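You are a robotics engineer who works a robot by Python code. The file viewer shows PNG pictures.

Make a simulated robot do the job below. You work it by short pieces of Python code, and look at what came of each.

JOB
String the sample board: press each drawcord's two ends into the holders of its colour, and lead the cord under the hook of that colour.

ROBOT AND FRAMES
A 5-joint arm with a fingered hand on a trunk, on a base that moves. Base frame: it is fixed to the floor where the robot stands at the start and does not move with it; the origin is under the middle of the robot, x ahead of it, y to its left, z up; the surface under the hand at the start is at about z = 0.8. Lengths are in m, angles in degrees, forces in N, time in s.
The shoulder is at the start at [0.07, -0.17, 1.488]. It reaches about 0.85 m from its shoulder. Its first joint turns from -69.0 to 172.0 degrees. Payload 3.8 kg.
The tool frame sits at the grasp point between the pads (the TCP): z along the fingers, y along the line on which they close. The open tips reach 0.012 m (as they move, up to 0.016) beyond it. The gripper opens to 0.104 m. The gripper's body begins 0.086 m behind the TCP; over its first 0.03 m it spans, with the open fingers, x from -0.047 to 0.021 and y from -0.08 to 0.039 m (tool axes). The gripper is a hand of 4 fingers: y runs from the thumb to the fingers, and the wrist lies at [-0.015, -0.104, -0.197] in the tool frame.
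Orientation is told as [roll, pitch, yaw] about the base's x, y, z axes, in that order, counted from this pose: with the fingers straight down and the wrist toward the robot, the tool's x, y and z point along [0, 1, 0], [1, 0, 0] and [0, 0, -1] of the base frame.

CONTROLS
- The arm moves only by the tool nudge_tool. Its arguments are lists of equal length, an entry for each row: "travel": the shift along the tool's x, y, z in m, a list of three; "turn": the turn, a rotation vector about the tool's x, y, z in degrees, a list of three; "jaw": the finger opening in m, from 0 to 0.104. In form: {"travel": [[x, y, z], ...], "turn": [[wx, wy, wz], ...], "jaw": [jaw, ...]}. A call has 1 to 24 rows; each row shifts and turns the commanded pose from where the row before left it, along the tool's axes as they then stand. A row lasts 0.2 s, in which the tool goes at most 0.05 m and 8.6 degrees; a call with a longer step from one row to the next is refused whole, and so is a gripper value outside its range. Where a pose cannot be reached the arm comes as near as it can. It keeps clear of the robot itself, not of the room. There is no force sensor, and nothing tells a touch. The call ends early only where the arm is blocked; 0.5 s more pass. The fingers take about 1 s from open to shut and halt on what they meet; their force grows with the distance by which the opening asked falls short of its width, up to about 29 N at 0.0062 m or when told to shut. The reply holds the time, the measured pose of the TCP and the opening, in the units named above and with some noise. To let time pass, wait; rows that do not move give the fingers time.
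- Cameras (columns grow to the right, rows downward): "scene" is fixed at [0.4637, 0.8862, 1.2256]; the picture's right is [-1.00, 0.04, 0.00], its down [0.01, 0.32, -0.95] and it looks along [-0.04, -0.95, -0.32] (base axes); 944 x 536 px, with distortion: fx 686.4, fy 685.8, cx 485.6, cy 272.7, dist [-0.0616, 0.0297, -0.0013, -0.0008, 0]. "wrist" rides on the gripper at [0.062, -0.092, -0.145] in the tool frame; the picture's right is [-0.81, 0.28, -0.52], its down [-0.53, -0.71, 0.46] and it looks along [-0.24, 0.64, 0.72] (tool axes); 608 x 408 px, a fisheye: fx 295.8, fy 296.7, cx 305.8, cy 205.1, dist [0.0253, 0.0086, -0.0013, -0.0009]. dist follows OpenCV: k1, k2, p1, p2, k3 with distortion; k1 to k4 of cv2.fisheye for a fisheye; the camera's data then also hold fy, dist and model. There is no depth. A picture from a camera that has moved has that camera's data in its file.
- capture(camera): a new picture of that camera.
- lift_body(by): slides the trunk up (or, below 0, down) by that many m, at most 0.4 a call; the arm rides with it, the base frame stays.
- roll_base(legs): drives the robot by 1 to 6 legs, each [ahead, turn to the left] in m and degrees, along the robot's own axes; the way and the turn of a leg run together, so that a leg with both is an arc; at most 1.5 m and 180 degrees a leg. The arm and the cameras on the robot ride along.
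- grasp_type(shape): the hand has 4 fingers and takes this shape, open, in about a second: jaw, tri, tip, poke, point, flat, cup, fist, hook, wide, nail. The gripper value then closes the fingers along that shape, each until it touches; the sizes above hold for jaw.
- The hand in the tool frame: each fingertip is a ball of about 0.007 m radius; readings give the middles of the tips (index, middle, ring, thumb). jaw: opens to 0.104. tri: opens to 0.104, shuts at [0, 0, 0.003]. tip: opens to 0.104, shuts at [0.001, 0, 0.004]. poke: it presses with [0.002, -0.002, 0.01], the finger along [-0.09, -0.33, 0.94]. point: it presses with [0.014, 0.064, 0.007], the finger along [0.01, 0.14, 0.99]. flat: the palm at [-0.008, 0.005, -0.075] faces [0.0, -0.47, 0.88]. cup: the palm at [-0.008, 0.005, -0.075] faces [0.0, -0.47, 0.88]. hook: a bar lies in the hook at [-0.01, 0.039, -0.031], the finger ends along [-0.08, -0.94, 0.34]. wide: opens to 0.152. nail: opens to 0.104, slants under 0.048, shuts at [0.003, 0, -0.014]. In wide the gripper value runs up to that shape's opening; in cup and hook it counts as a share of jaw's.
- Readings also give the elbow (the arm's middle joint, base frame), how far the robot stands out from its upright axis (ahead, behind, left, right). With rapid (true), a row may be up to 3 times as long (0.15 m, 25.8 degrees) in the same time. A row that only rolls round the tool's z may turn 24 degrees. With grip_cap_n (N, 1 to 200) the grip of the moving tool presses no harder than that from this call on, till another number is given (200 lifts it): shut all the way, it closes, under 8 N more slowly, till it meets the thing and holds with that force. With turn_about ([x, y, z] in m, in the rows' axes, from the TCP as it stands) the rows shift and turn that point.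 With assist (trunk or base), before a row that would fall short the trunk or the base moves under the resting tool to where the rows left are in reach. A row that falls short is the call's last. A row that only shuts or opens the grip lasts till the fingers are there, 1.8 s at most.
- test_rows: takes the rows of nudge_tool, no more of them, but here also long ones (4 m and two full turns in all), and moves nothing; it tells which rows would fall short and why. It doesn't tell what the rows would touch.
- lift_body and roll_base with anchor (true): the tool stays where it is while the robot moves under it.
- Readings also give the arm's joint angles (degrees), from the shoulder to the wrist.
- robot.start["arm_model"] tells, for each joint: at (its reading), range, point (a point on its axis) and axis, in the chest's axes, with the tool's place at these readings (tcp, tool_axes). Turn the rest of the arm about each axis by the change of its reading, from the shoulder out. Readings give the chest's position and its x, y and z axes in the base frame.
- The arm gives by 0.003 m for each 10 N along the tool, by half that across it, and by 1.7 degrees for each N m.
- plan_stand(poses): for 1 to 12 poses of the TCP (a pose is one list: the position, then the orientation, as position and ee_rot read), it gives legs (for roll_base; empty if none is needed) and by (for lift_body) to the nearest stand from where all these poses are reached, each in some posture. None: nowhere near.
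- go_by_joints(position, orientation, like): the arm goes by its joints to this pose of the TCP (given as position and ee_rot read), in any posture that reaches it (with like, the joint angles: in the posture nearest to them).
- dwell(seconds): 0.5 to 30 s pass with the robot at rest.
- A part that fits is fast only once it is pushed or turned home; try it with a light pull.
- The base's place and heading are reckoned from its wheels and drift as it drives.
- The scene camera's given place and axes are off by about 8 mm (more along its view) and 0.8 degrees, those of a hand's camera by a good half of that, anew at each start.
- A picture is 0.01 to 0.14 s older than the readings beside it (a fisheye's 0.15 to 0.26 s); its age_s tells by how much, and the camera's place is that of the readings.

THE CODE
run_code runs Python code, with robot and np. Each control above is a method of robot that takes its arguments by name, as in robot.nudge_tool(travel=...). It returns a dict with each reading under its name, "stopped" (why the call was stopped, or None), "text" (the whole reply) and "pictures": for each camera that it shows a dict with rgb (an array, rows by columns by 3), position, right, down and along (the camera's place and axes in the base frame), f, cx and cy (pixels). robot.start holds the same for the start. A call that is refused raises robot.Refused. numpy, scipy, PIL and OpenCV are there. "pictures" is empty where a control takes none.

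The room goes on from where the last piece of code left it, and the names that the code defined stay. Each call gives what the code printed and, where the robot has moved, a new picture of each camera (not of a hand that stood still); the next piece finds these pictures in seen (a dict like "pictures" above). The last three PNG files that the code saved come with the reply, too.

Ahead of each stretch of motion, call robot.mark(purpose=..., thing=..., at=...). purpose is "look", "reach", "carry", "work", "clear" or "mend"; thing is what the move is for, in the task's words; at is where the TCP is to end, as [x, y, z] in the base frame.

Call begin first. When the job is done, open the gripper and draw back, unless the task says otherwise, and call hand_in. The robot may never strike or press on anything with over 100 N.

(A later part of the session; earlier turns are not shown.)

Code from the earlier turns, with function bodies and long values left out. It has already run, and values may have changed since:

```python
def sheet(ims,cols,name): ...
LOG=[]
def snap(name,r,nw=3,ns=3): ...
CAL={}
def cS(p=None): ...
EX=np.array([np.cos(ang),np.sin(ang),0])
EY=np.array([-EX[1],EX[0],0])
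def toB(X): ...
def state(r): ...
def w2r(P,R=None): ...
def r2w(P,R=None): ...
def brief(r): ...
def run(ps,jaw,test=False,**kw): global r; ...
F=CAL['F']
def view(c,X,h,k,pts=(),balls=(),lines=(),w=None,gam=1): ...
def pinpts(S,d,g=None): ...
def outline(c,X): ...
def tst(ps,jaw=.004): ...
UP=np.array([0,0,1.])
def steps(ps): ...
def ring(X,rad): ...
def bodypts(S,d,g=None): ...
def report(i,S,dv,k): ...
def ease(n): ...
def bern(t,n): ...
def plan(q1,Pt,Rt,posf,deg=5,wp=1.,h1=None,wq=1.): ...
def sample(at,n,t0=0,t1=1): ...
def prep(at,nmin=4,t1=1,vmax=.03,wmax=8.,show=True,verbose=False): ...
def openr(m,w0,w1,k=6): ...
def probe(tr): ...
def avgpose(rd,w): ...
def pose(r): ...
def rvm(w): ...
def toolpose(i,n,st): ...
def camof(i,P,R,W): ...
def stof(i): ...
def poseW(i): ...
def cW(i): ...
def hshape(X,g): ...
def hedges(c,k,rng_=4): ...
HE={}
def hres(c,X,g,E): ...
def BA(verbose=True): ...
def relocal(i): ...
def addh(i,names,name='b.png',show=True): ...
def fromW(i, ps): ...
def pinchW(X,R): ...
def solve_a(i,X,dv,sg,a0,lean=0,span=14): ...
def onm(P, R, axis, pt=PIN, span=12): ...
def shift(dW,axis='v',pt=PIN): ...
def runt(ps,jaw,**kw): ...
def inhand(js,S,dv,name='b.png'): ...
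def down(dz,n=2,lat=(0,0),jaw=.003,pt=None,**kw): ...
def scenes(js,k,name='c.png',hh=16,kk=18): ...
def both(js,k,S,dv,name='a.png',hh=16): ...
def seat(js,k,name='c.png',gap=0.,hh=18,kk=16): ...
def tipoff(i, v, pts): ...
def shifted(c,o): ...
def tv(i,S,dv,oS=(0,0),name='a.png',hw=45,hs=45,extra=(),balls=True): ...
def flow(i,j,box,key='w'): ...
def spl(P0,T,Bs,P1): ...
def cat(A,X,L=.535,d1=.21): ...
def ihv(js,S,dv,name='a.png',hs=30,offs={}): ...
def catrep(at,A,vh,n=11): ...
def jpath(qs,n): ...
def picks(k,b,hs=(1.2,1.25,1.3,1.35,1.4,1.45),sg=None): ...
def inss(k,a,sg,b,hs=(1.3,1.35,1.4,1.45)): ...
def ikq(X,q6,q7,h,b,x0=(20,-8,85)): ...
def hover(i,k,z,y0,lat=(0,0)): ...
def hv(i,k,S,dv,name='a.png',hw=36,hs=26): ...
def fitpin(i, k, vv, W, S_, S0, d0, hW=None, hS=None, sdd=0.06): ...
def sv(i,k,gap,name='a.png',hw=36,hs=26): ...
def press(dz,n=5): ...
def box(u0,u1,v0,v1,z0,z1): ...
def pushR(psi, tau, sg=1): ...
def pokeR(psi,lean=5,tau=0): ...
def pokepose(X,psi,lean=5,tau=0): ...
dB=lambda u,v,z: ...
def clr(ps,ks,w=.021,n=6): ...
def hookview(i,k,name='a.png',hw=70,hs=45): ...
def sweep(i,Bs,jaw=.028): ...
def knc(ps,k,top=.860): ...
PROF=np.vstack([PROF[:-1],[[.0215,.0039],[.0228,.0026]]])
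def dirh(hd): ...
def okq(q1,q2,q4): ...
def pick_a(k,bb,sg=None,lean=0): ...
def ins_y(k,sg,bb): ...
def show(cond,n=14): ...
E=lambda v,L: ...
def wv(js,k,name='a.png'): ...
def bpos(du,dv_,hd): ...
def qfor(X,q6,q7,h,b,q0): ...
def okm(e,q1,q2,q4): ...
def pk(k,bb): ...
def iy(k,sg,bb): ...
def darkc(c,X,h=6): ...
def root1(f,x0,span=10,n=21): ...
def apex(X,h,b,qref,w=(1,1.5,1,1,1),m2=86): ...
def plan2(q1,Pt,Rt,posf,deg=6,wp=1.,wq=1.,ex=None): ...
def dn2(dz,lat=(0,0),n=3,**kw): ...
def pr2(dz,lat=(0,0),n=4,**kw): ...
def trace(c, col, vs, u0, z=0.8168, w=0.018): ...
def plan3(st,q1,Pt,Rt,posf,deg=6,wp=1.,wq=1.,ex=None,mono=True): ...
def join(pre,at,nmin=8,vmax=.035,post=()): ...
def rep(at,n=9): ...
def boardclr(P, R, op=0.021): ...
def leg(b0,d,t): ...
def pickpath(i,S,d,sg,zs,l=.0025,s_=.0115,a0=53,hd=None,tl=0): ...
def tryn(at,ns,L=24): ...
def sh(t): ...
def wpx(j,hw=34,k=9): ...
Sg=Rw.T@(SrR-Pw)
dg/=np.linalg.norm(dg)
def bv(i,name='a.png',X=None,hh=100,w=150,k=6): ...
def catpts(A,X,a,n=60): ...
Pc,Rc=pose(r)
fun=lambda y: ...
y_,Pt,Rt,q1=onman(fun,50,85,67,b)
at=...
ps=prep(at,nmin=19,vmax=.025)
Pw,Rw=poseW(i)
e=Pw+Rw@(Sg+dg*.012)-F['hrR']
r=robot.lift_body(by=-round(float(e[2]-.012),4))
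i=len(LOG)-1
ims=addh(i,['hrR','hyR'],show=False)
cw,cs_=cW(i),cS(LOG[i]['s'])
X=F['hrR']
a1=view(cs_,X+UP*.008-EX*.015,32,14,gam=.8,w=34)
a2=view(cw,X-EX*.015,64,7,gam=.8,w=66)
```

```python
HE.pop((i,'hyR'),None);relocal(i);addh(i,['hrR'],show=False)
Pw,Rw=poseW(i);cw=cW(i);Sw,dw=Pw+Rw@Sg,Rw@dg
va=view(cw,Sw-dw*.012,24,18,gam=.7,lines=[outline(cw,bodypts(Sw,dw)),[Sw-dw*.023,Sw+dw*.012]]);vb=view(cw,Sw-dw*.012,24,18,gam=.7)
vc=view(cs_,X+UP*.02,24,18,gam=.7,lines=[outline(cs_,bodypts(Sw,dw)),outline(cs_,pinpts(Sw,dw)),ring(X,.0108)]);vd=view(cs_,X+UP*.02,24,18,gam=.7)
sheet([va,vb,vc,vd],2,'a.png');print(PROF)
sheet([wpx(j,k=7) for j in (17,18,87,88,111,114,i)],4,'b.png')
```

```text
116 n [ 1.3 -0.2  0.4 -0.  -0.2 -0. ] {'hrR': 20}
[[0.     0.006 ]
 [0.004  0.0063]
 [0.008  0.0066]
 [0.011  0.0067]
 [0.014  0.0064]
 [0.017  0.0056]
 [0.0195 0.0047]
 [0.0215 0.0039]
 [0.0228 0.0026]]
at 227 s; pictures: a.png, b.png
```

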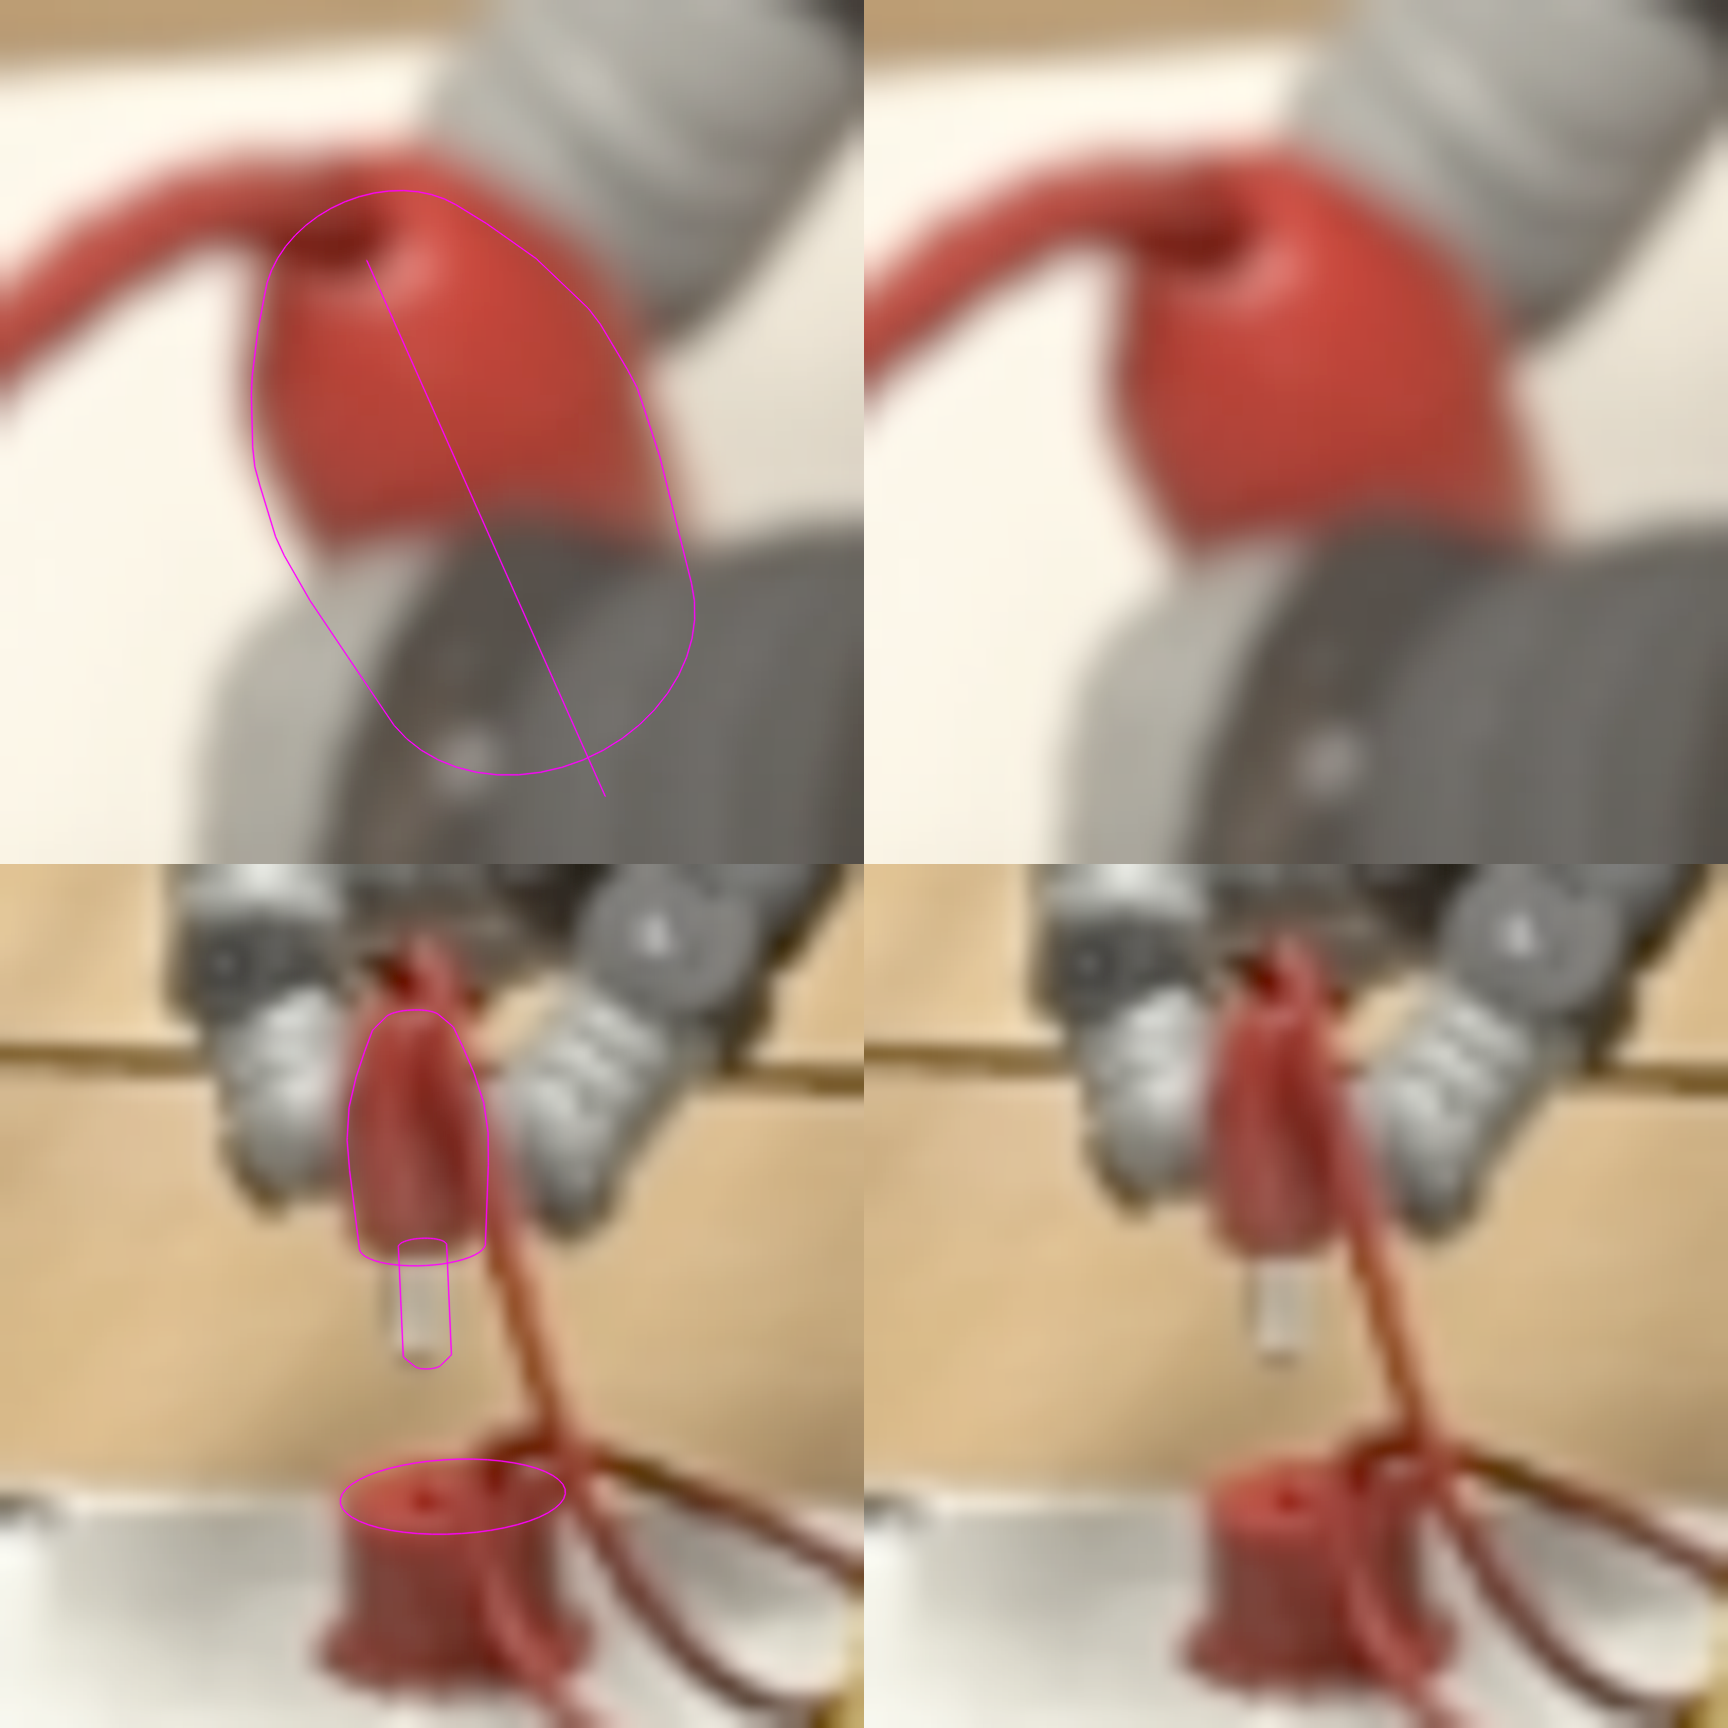

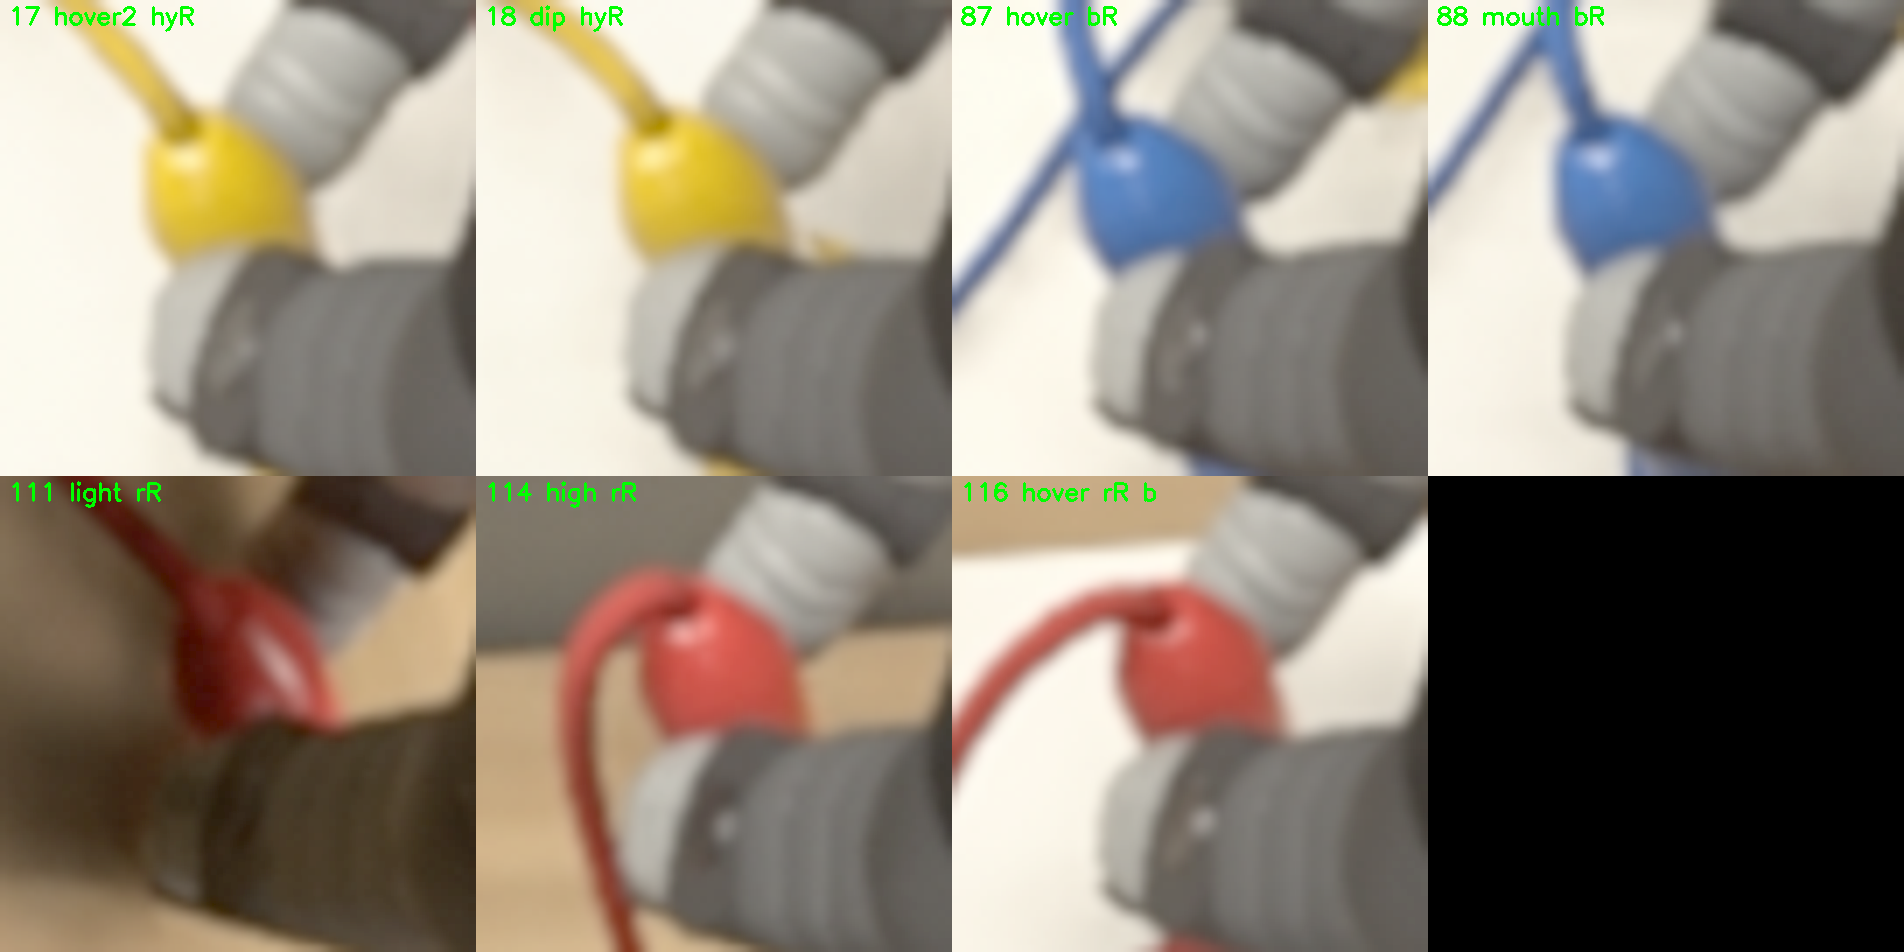

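```python
W_={'edge':[(262,280),(245,380),(258,450),(290,510),(320,555),(400,150),(450,165),(500,200),(580,262),(640,360),(665,450),(683,520)],'tail':[(348,225)]}
S__={'pin':[(414,416),(415,446),(416,476)],'tip':[(416,497)],'edge':[(343,266),(343,310),(347,356),(412,397),(380,392)]}
Sg1,dg1=fitpin(i,'rR',[va,vc],W_,S__,Sg,dg,hS=(452,633))
Pw,Rw=poseW(i);Sw,dw=Pw+Rw@Sg1,Rw@dg1
va2=view(cw,Sw-dw*.012,24,18,gam=.7,lines=[outline(cw,bodypts(Sw,dw)),[Sw-dw*.023,Sw+dw*.012]]);vc2=view(cs_,X+UP*.02,24,18,gam=.7,lines=[outline(cs_,bodypts(Sw,dw)),outline(cs_,pinpts(Sw,dw)),ring(X,.0108)])
sheet([va2,vc2],2,'a.png')
```

```text
cost 1.9 S [-0.0061  0.0016  0.0121] d [-0.74    0.0043  0.6726] pinch s 10.3 axis off [1.6 1.5 1.7]
tip-hole (u,v,z) mm [ 2.7  0.5 14.4] tilt deg [ 0.1 -1. ]
at 227 s; pictures: a.png
```

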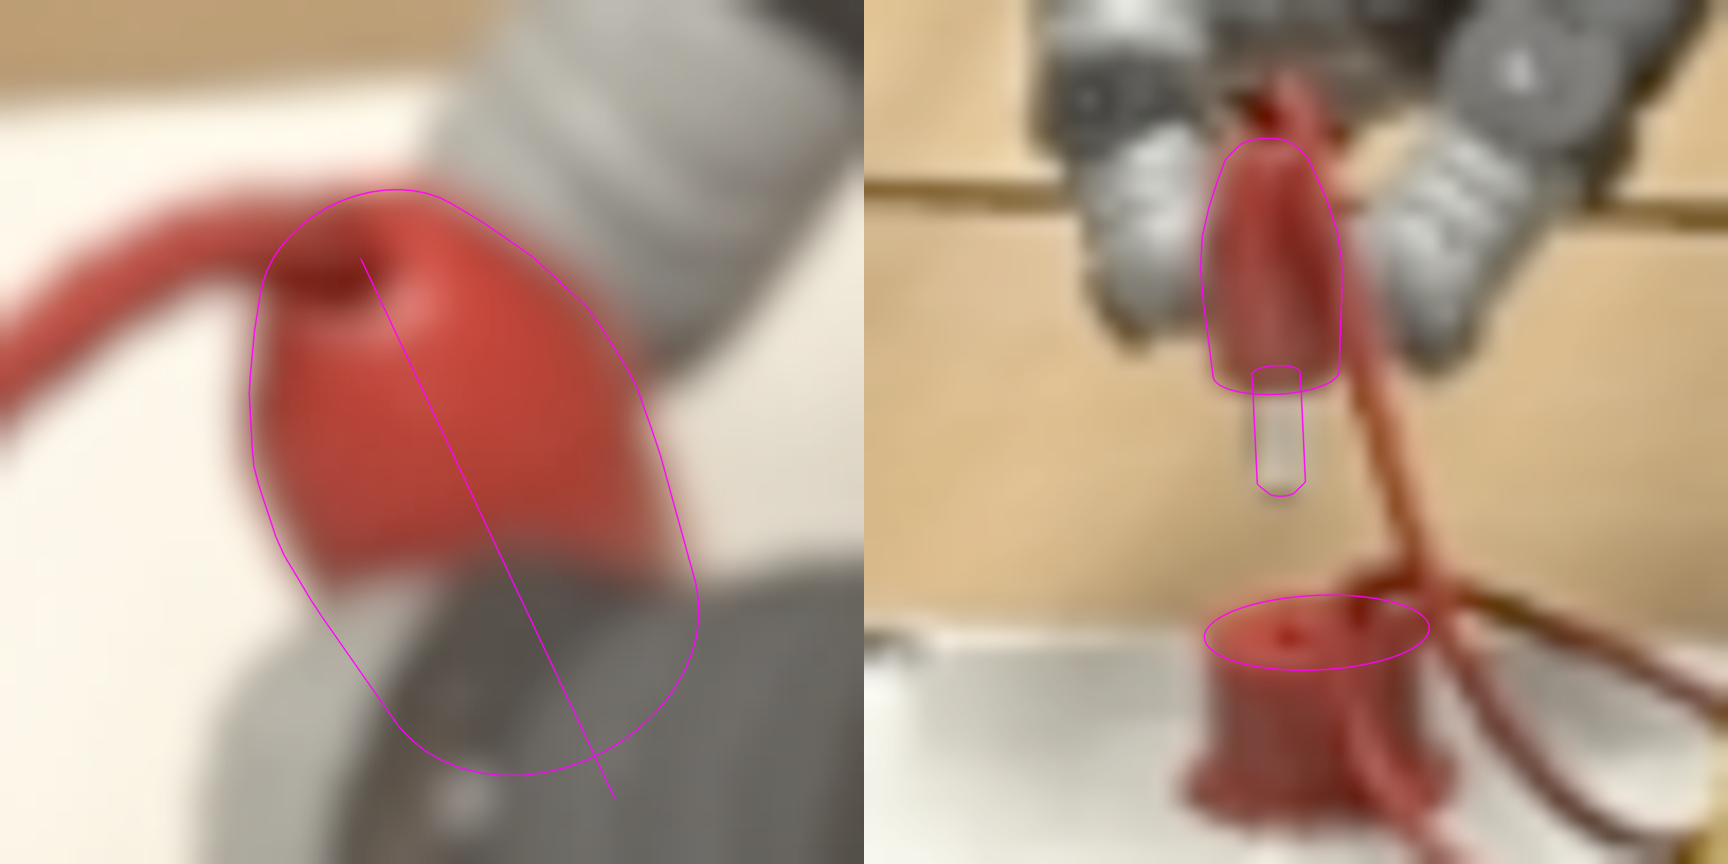

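```python
Sg,dg=Sg1,dg1;e=report(i,Sg,dg,'rR')
def tipto(e,pts): return shift([u_*1e-3*EX+v_*1e-3*EY+z_*1e-3*UP-e for u_,v_,z_ in pts],pt=Sg+dg*.012)
ps=tipto(e,[(3.6,.3,10),(4,0,5),(4,0,1.8),(3,0,1.1),(0,0,1.1),(-4,0,1.1),(-8,0,1.1),(-10.5,0,1.1),(-10.5,0,1.1)])
knc(ps,'yR');print(tst(ps),steps(ps))
```

```text
tip-hole (u,v,z) mm [ 2.7  0.5 14.4] tilt deg [ 0.1 -1. ]
turns [-1.7 -3.3 -4.3 -4.  -2.6 -0.7  1.   2.1  2.1]
yR [20. 18. 17. 16. 13. 11.  9.  7.  7.]
every row is in reach (np.float64(0.005), np.float64(1.85))
at 227 s; pictures: scene, wrist
```

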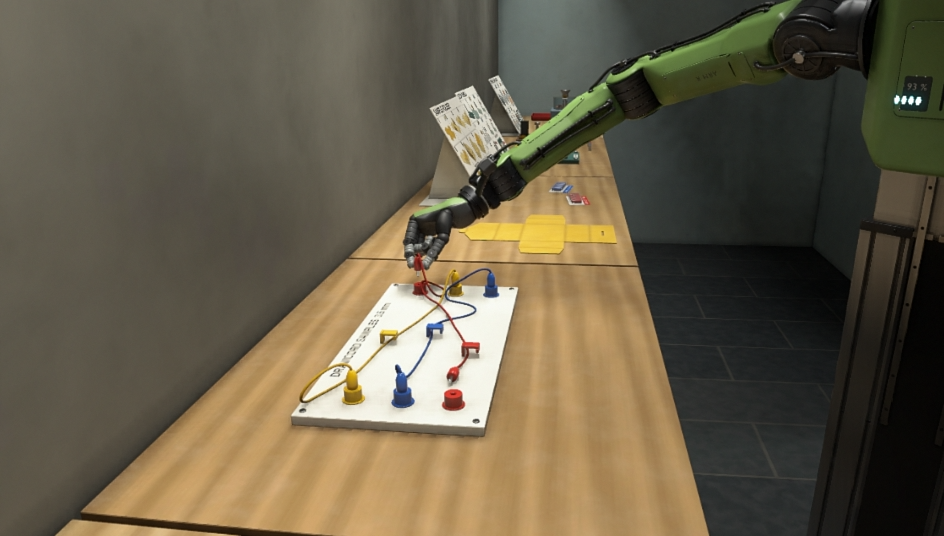

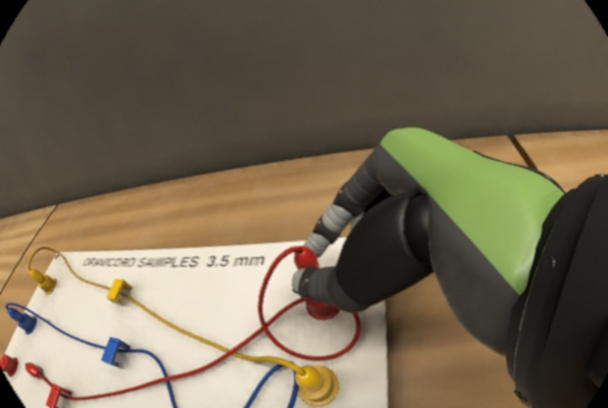

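```python
robot.mark(purpose='mend',thing="red drawcord: nudge its slack loop off the holder",at=[float(x) for x in ps[-1][0]])
ps=tipto(e,[(3.6,.3,10),(4,0,5),(4,0,2),(4,0,2)])
runt(ps,0.);snap('beside rR',r,nw=4,ns=6);i=len(LOG)-1
addh(i,['hrR'],show=False);vv=hv(i,'rR',Sg,dg)
```

```text
turns [-1.7 -3.3 -4.3 -4.3]
t 227.9 stopped None P [ 0.5432 -0.2408  0.8565] B [ 0.0623 -0.1946  0.8565] e [46.8, -0.1, -24.2] w 0.0082 q [-29.8  73.2  65.8   9.6 142.4] h 1.2387
["joints allow a turn about the tool's z of: [0.0, 0.0]"]
  err mm [ 0.4 -0.6  0.5] deg [ 0.03 -0.08  0.27]
117 n [ 0.4  0.5  0.4  0.1 -0.1 -0. ] {'hrR': 23}
tip-hole (u,v,z) mm [3.5 0.1 2.4] tilt deg [ 0.1 -1. ]
at 228 s; pictures: scene, wrist, a.png
```

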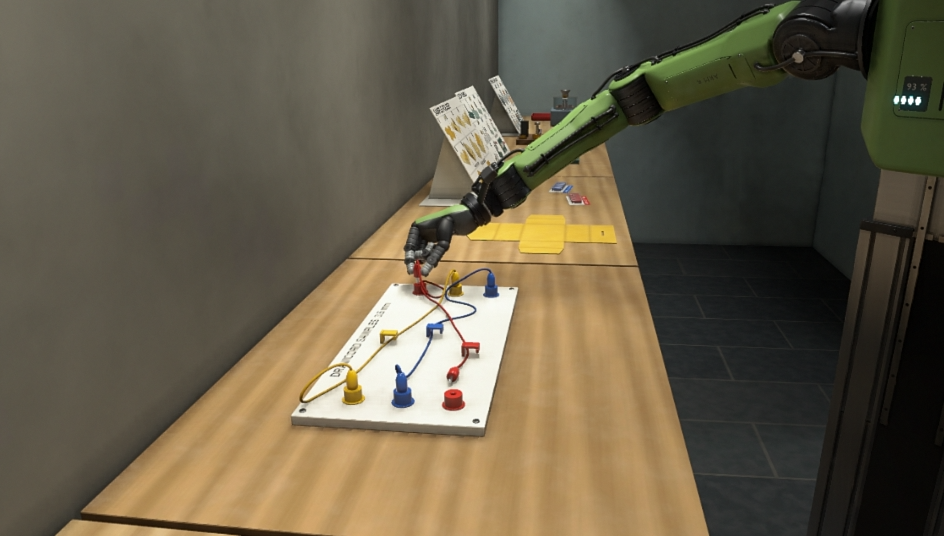

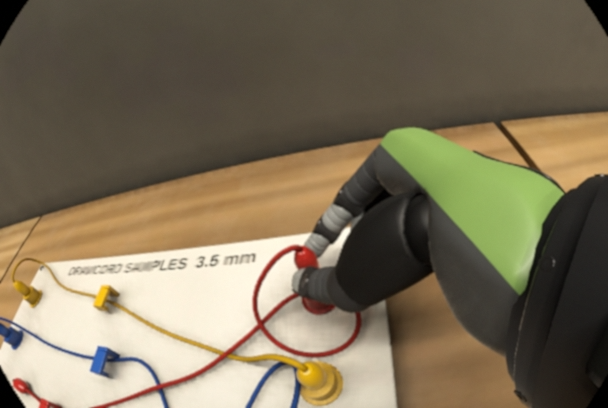

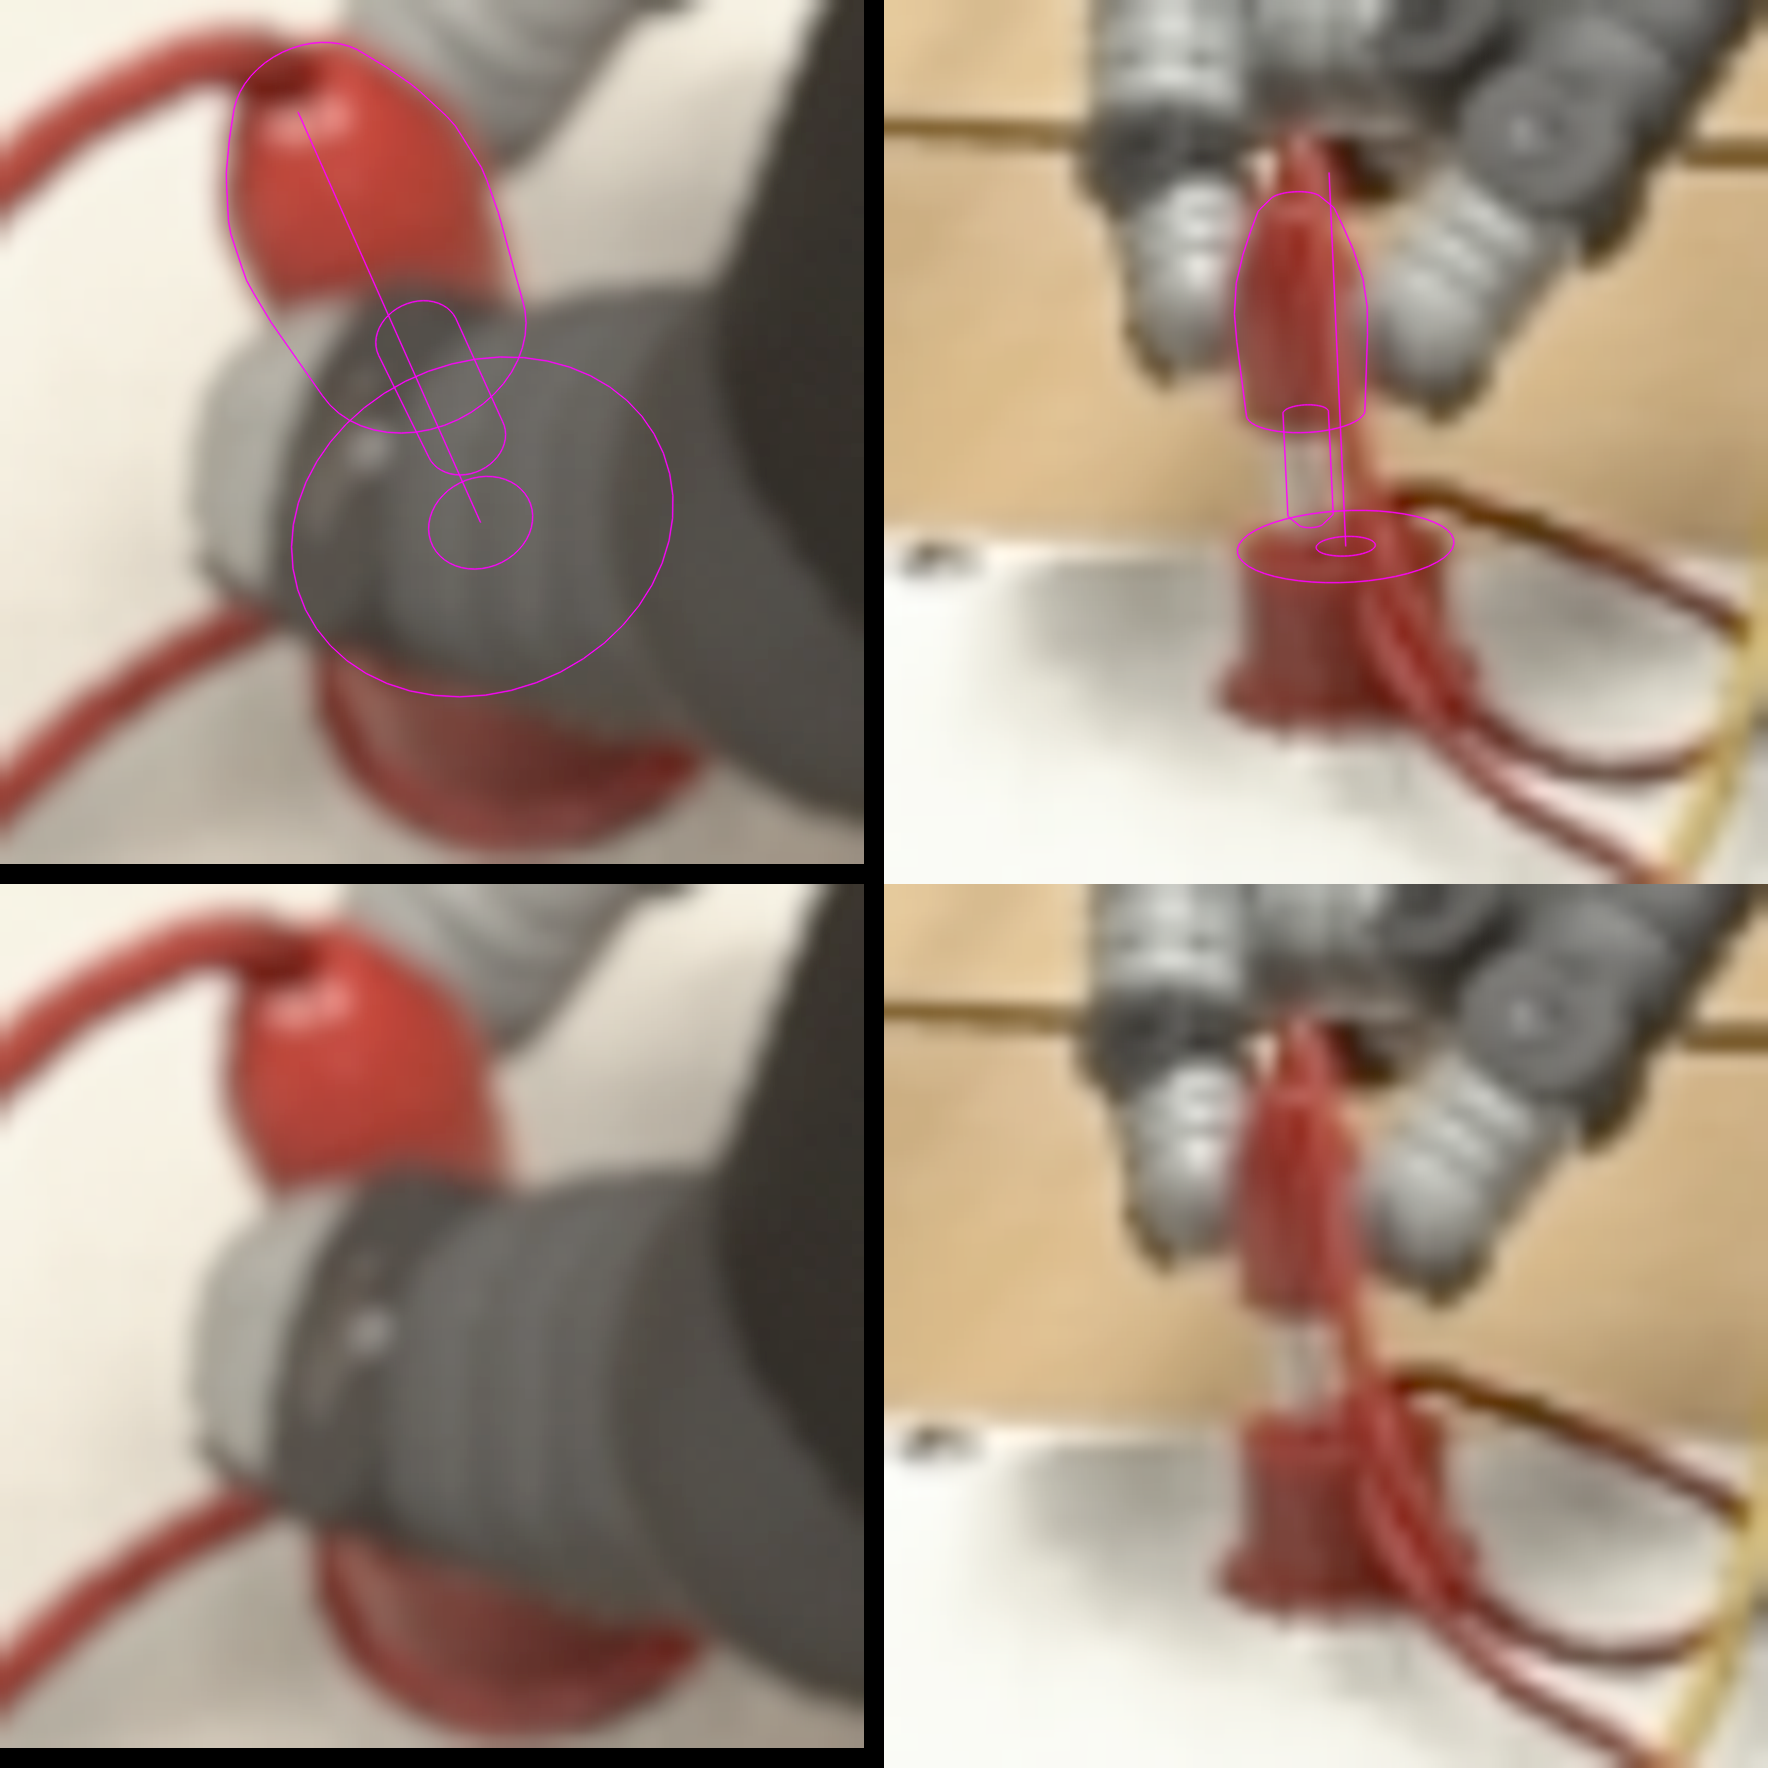

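```python
e=np.array([4.2e-3*EX+.1e-3*EY+2.0e-3*UP])[0]
ps=tipto(e,[(3.2,0,1.1),(0,0,1.0),(-4,0,1.0),(-8,0,1.0),(-10.5,0,1.0),(-10.5,0,1.0),(-10.5,0,1.0)])
runt(ps,0.);snap('swept rR',r,nw=4,ns=6);i=len(LOG)-1
addh(i,['hrR'],show=False);vv=hv(i,'rR',Sg,dg)
```

```text
turns [0.2 1.8 3.6 5.3 6.3 6.3 6.3]
t 229.4 stopped None P [ 0.5292 -0.2385  0.8551] B [ 0.0481 -0.1946  0.8551] e [46.8, -0.2, -18.1] w 0.0082 q [-30.8  73.3  63.5  17.3 139.3] h 1.2387
["joints allow a turn about the tool's z of: [10.0, -10.0]"]
  err mm [ 0.1  0.3 -0.4] deg [-0.04 -0.01 -0.15]
118 n [-3.6 -4.1 -2.  -0.2  0.2 -0. ] {'hrR': 13}
tip-hole (u,v,z) mm [-14.4  -4.9  -1.4] tilt deg [ 0.2 -1. ]
at 229 s; pictures: scene, wrist, a.png
```

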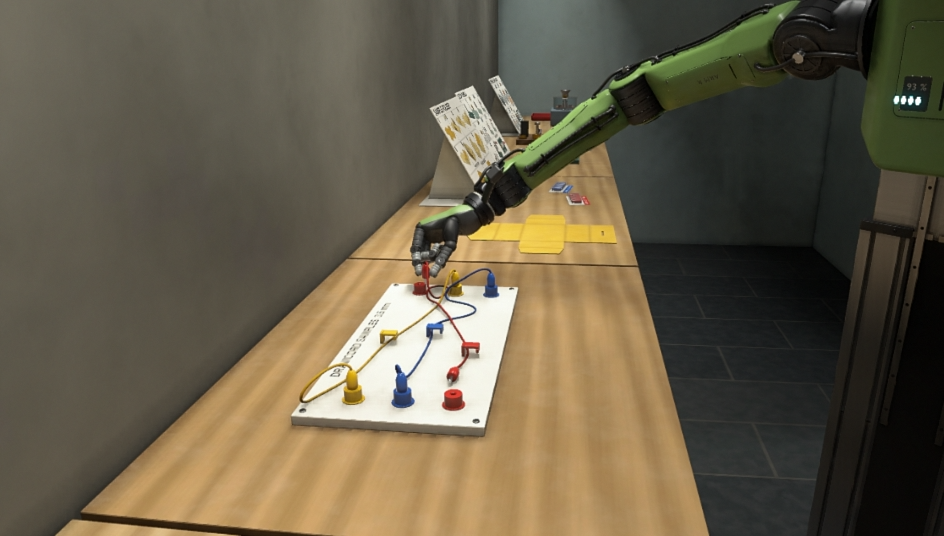

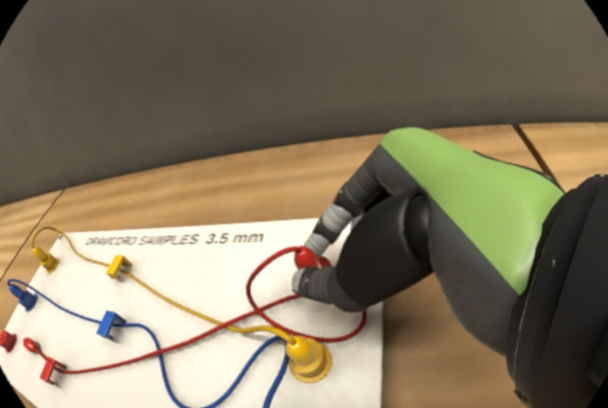

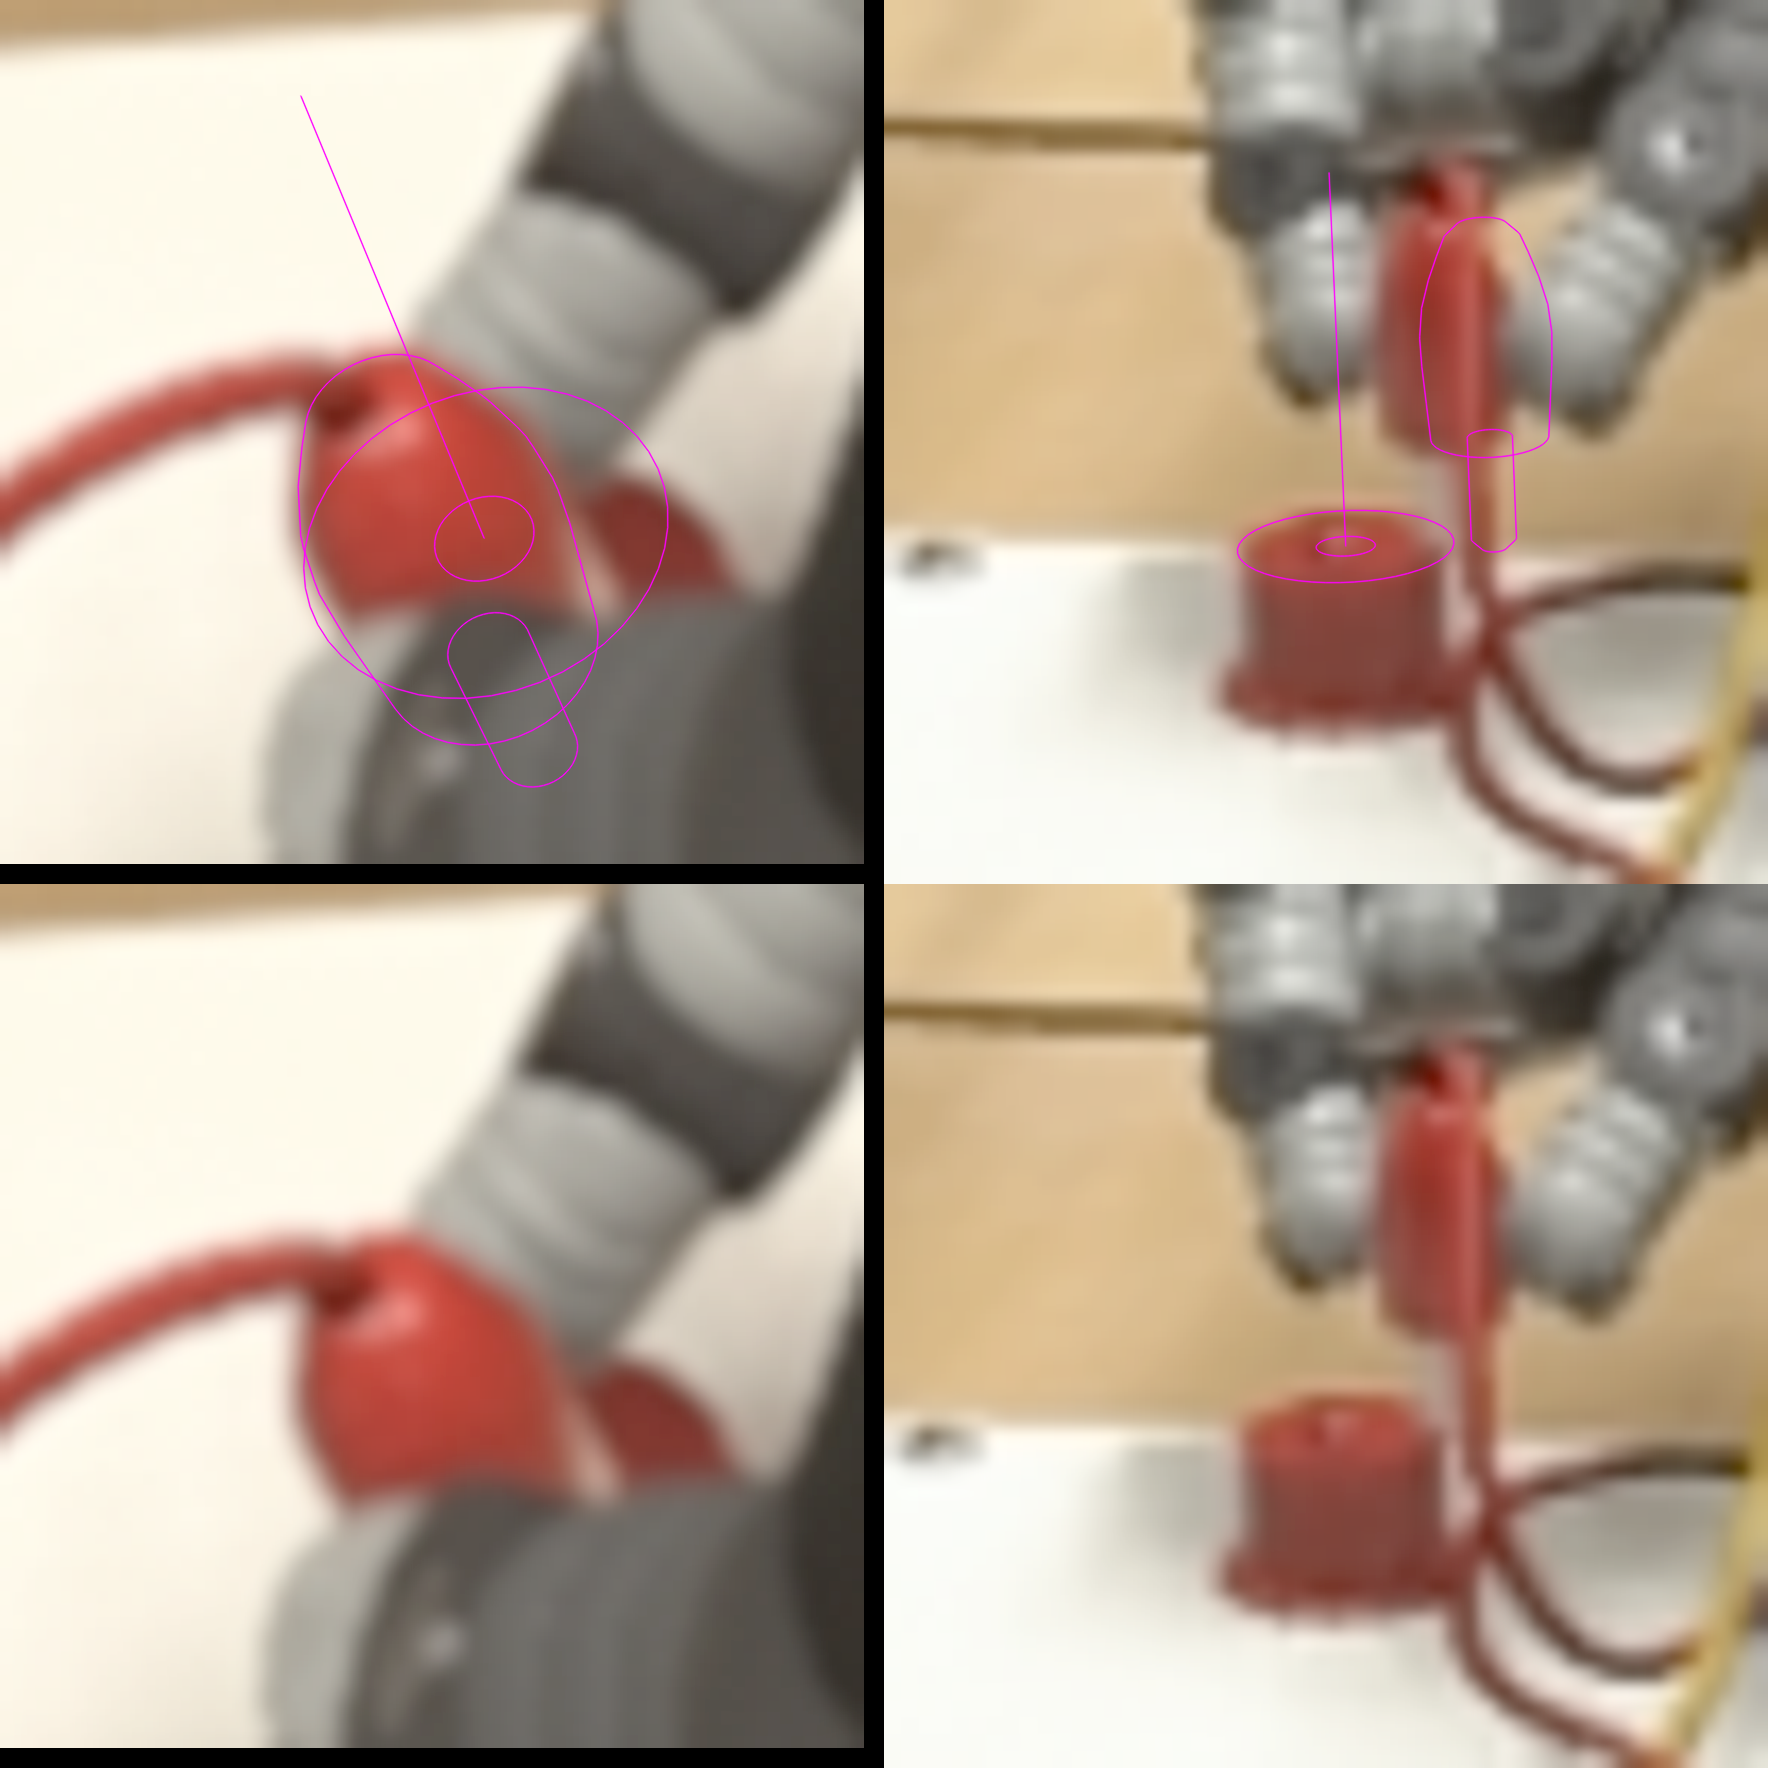

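```python
HE.pop((i,'hrR'),None);CAL['n'][i]=CAL['n'][i-1].copy();e0_=report(i,Sg,dg,'rR')
e=-10.2e-3*EX+.1e-3*EY+.9e-3*UP
ps=tipto(e,[(-8,0,2),(-3.5,0,2.2),(0,0,1.8),(0,0,1.8)])
robot.mark(purpose='work',thing="red drawcord's right end into its holder",at=[float(x) for x in w2r(F['hrR']+UP*.012)])
runt(ps,0.);snap('over hole rR',r,nw=5,ns=6);i=len(LOG)-1
CAL['n'][i]=CAL['n'][i-1].copy();addh(i,['hrR'],name='b.png');vv=hv(i,'rR',Sg,dg)
```

```text
tip-hole (u,v,z) mm [-11.2   0.3   1. ] tilt deg [ 0.3 -1. ]
turns [-0.6 -2.5 -4.2 -4.2]
t 230.6 stopped None P [ 0.5387 -0.2395  0.8556] B [ 0.0576 -0.194   0.8556] e [46.8, -0.1, -22.0] w 0.0082 q [-30.1  73.2  65.   12.2 141.4] h 1.2387
["joints allow a turn about the tool's z of: [0.0, -20.0]"]
  err mm [-0.3  0.5 -0.4] deg [0.12 0.04 0.11]
119 n [ 1.4  0.2  0.7  0.1 -0.1  0. ] {'hrR': 8}
tip-hole (u,v,z) mm [-0.4  0.6  1.8] tilt deg [ 0.1 -0.9]
at 231 s; pictures: scene, wrist, b.png, a.png
```

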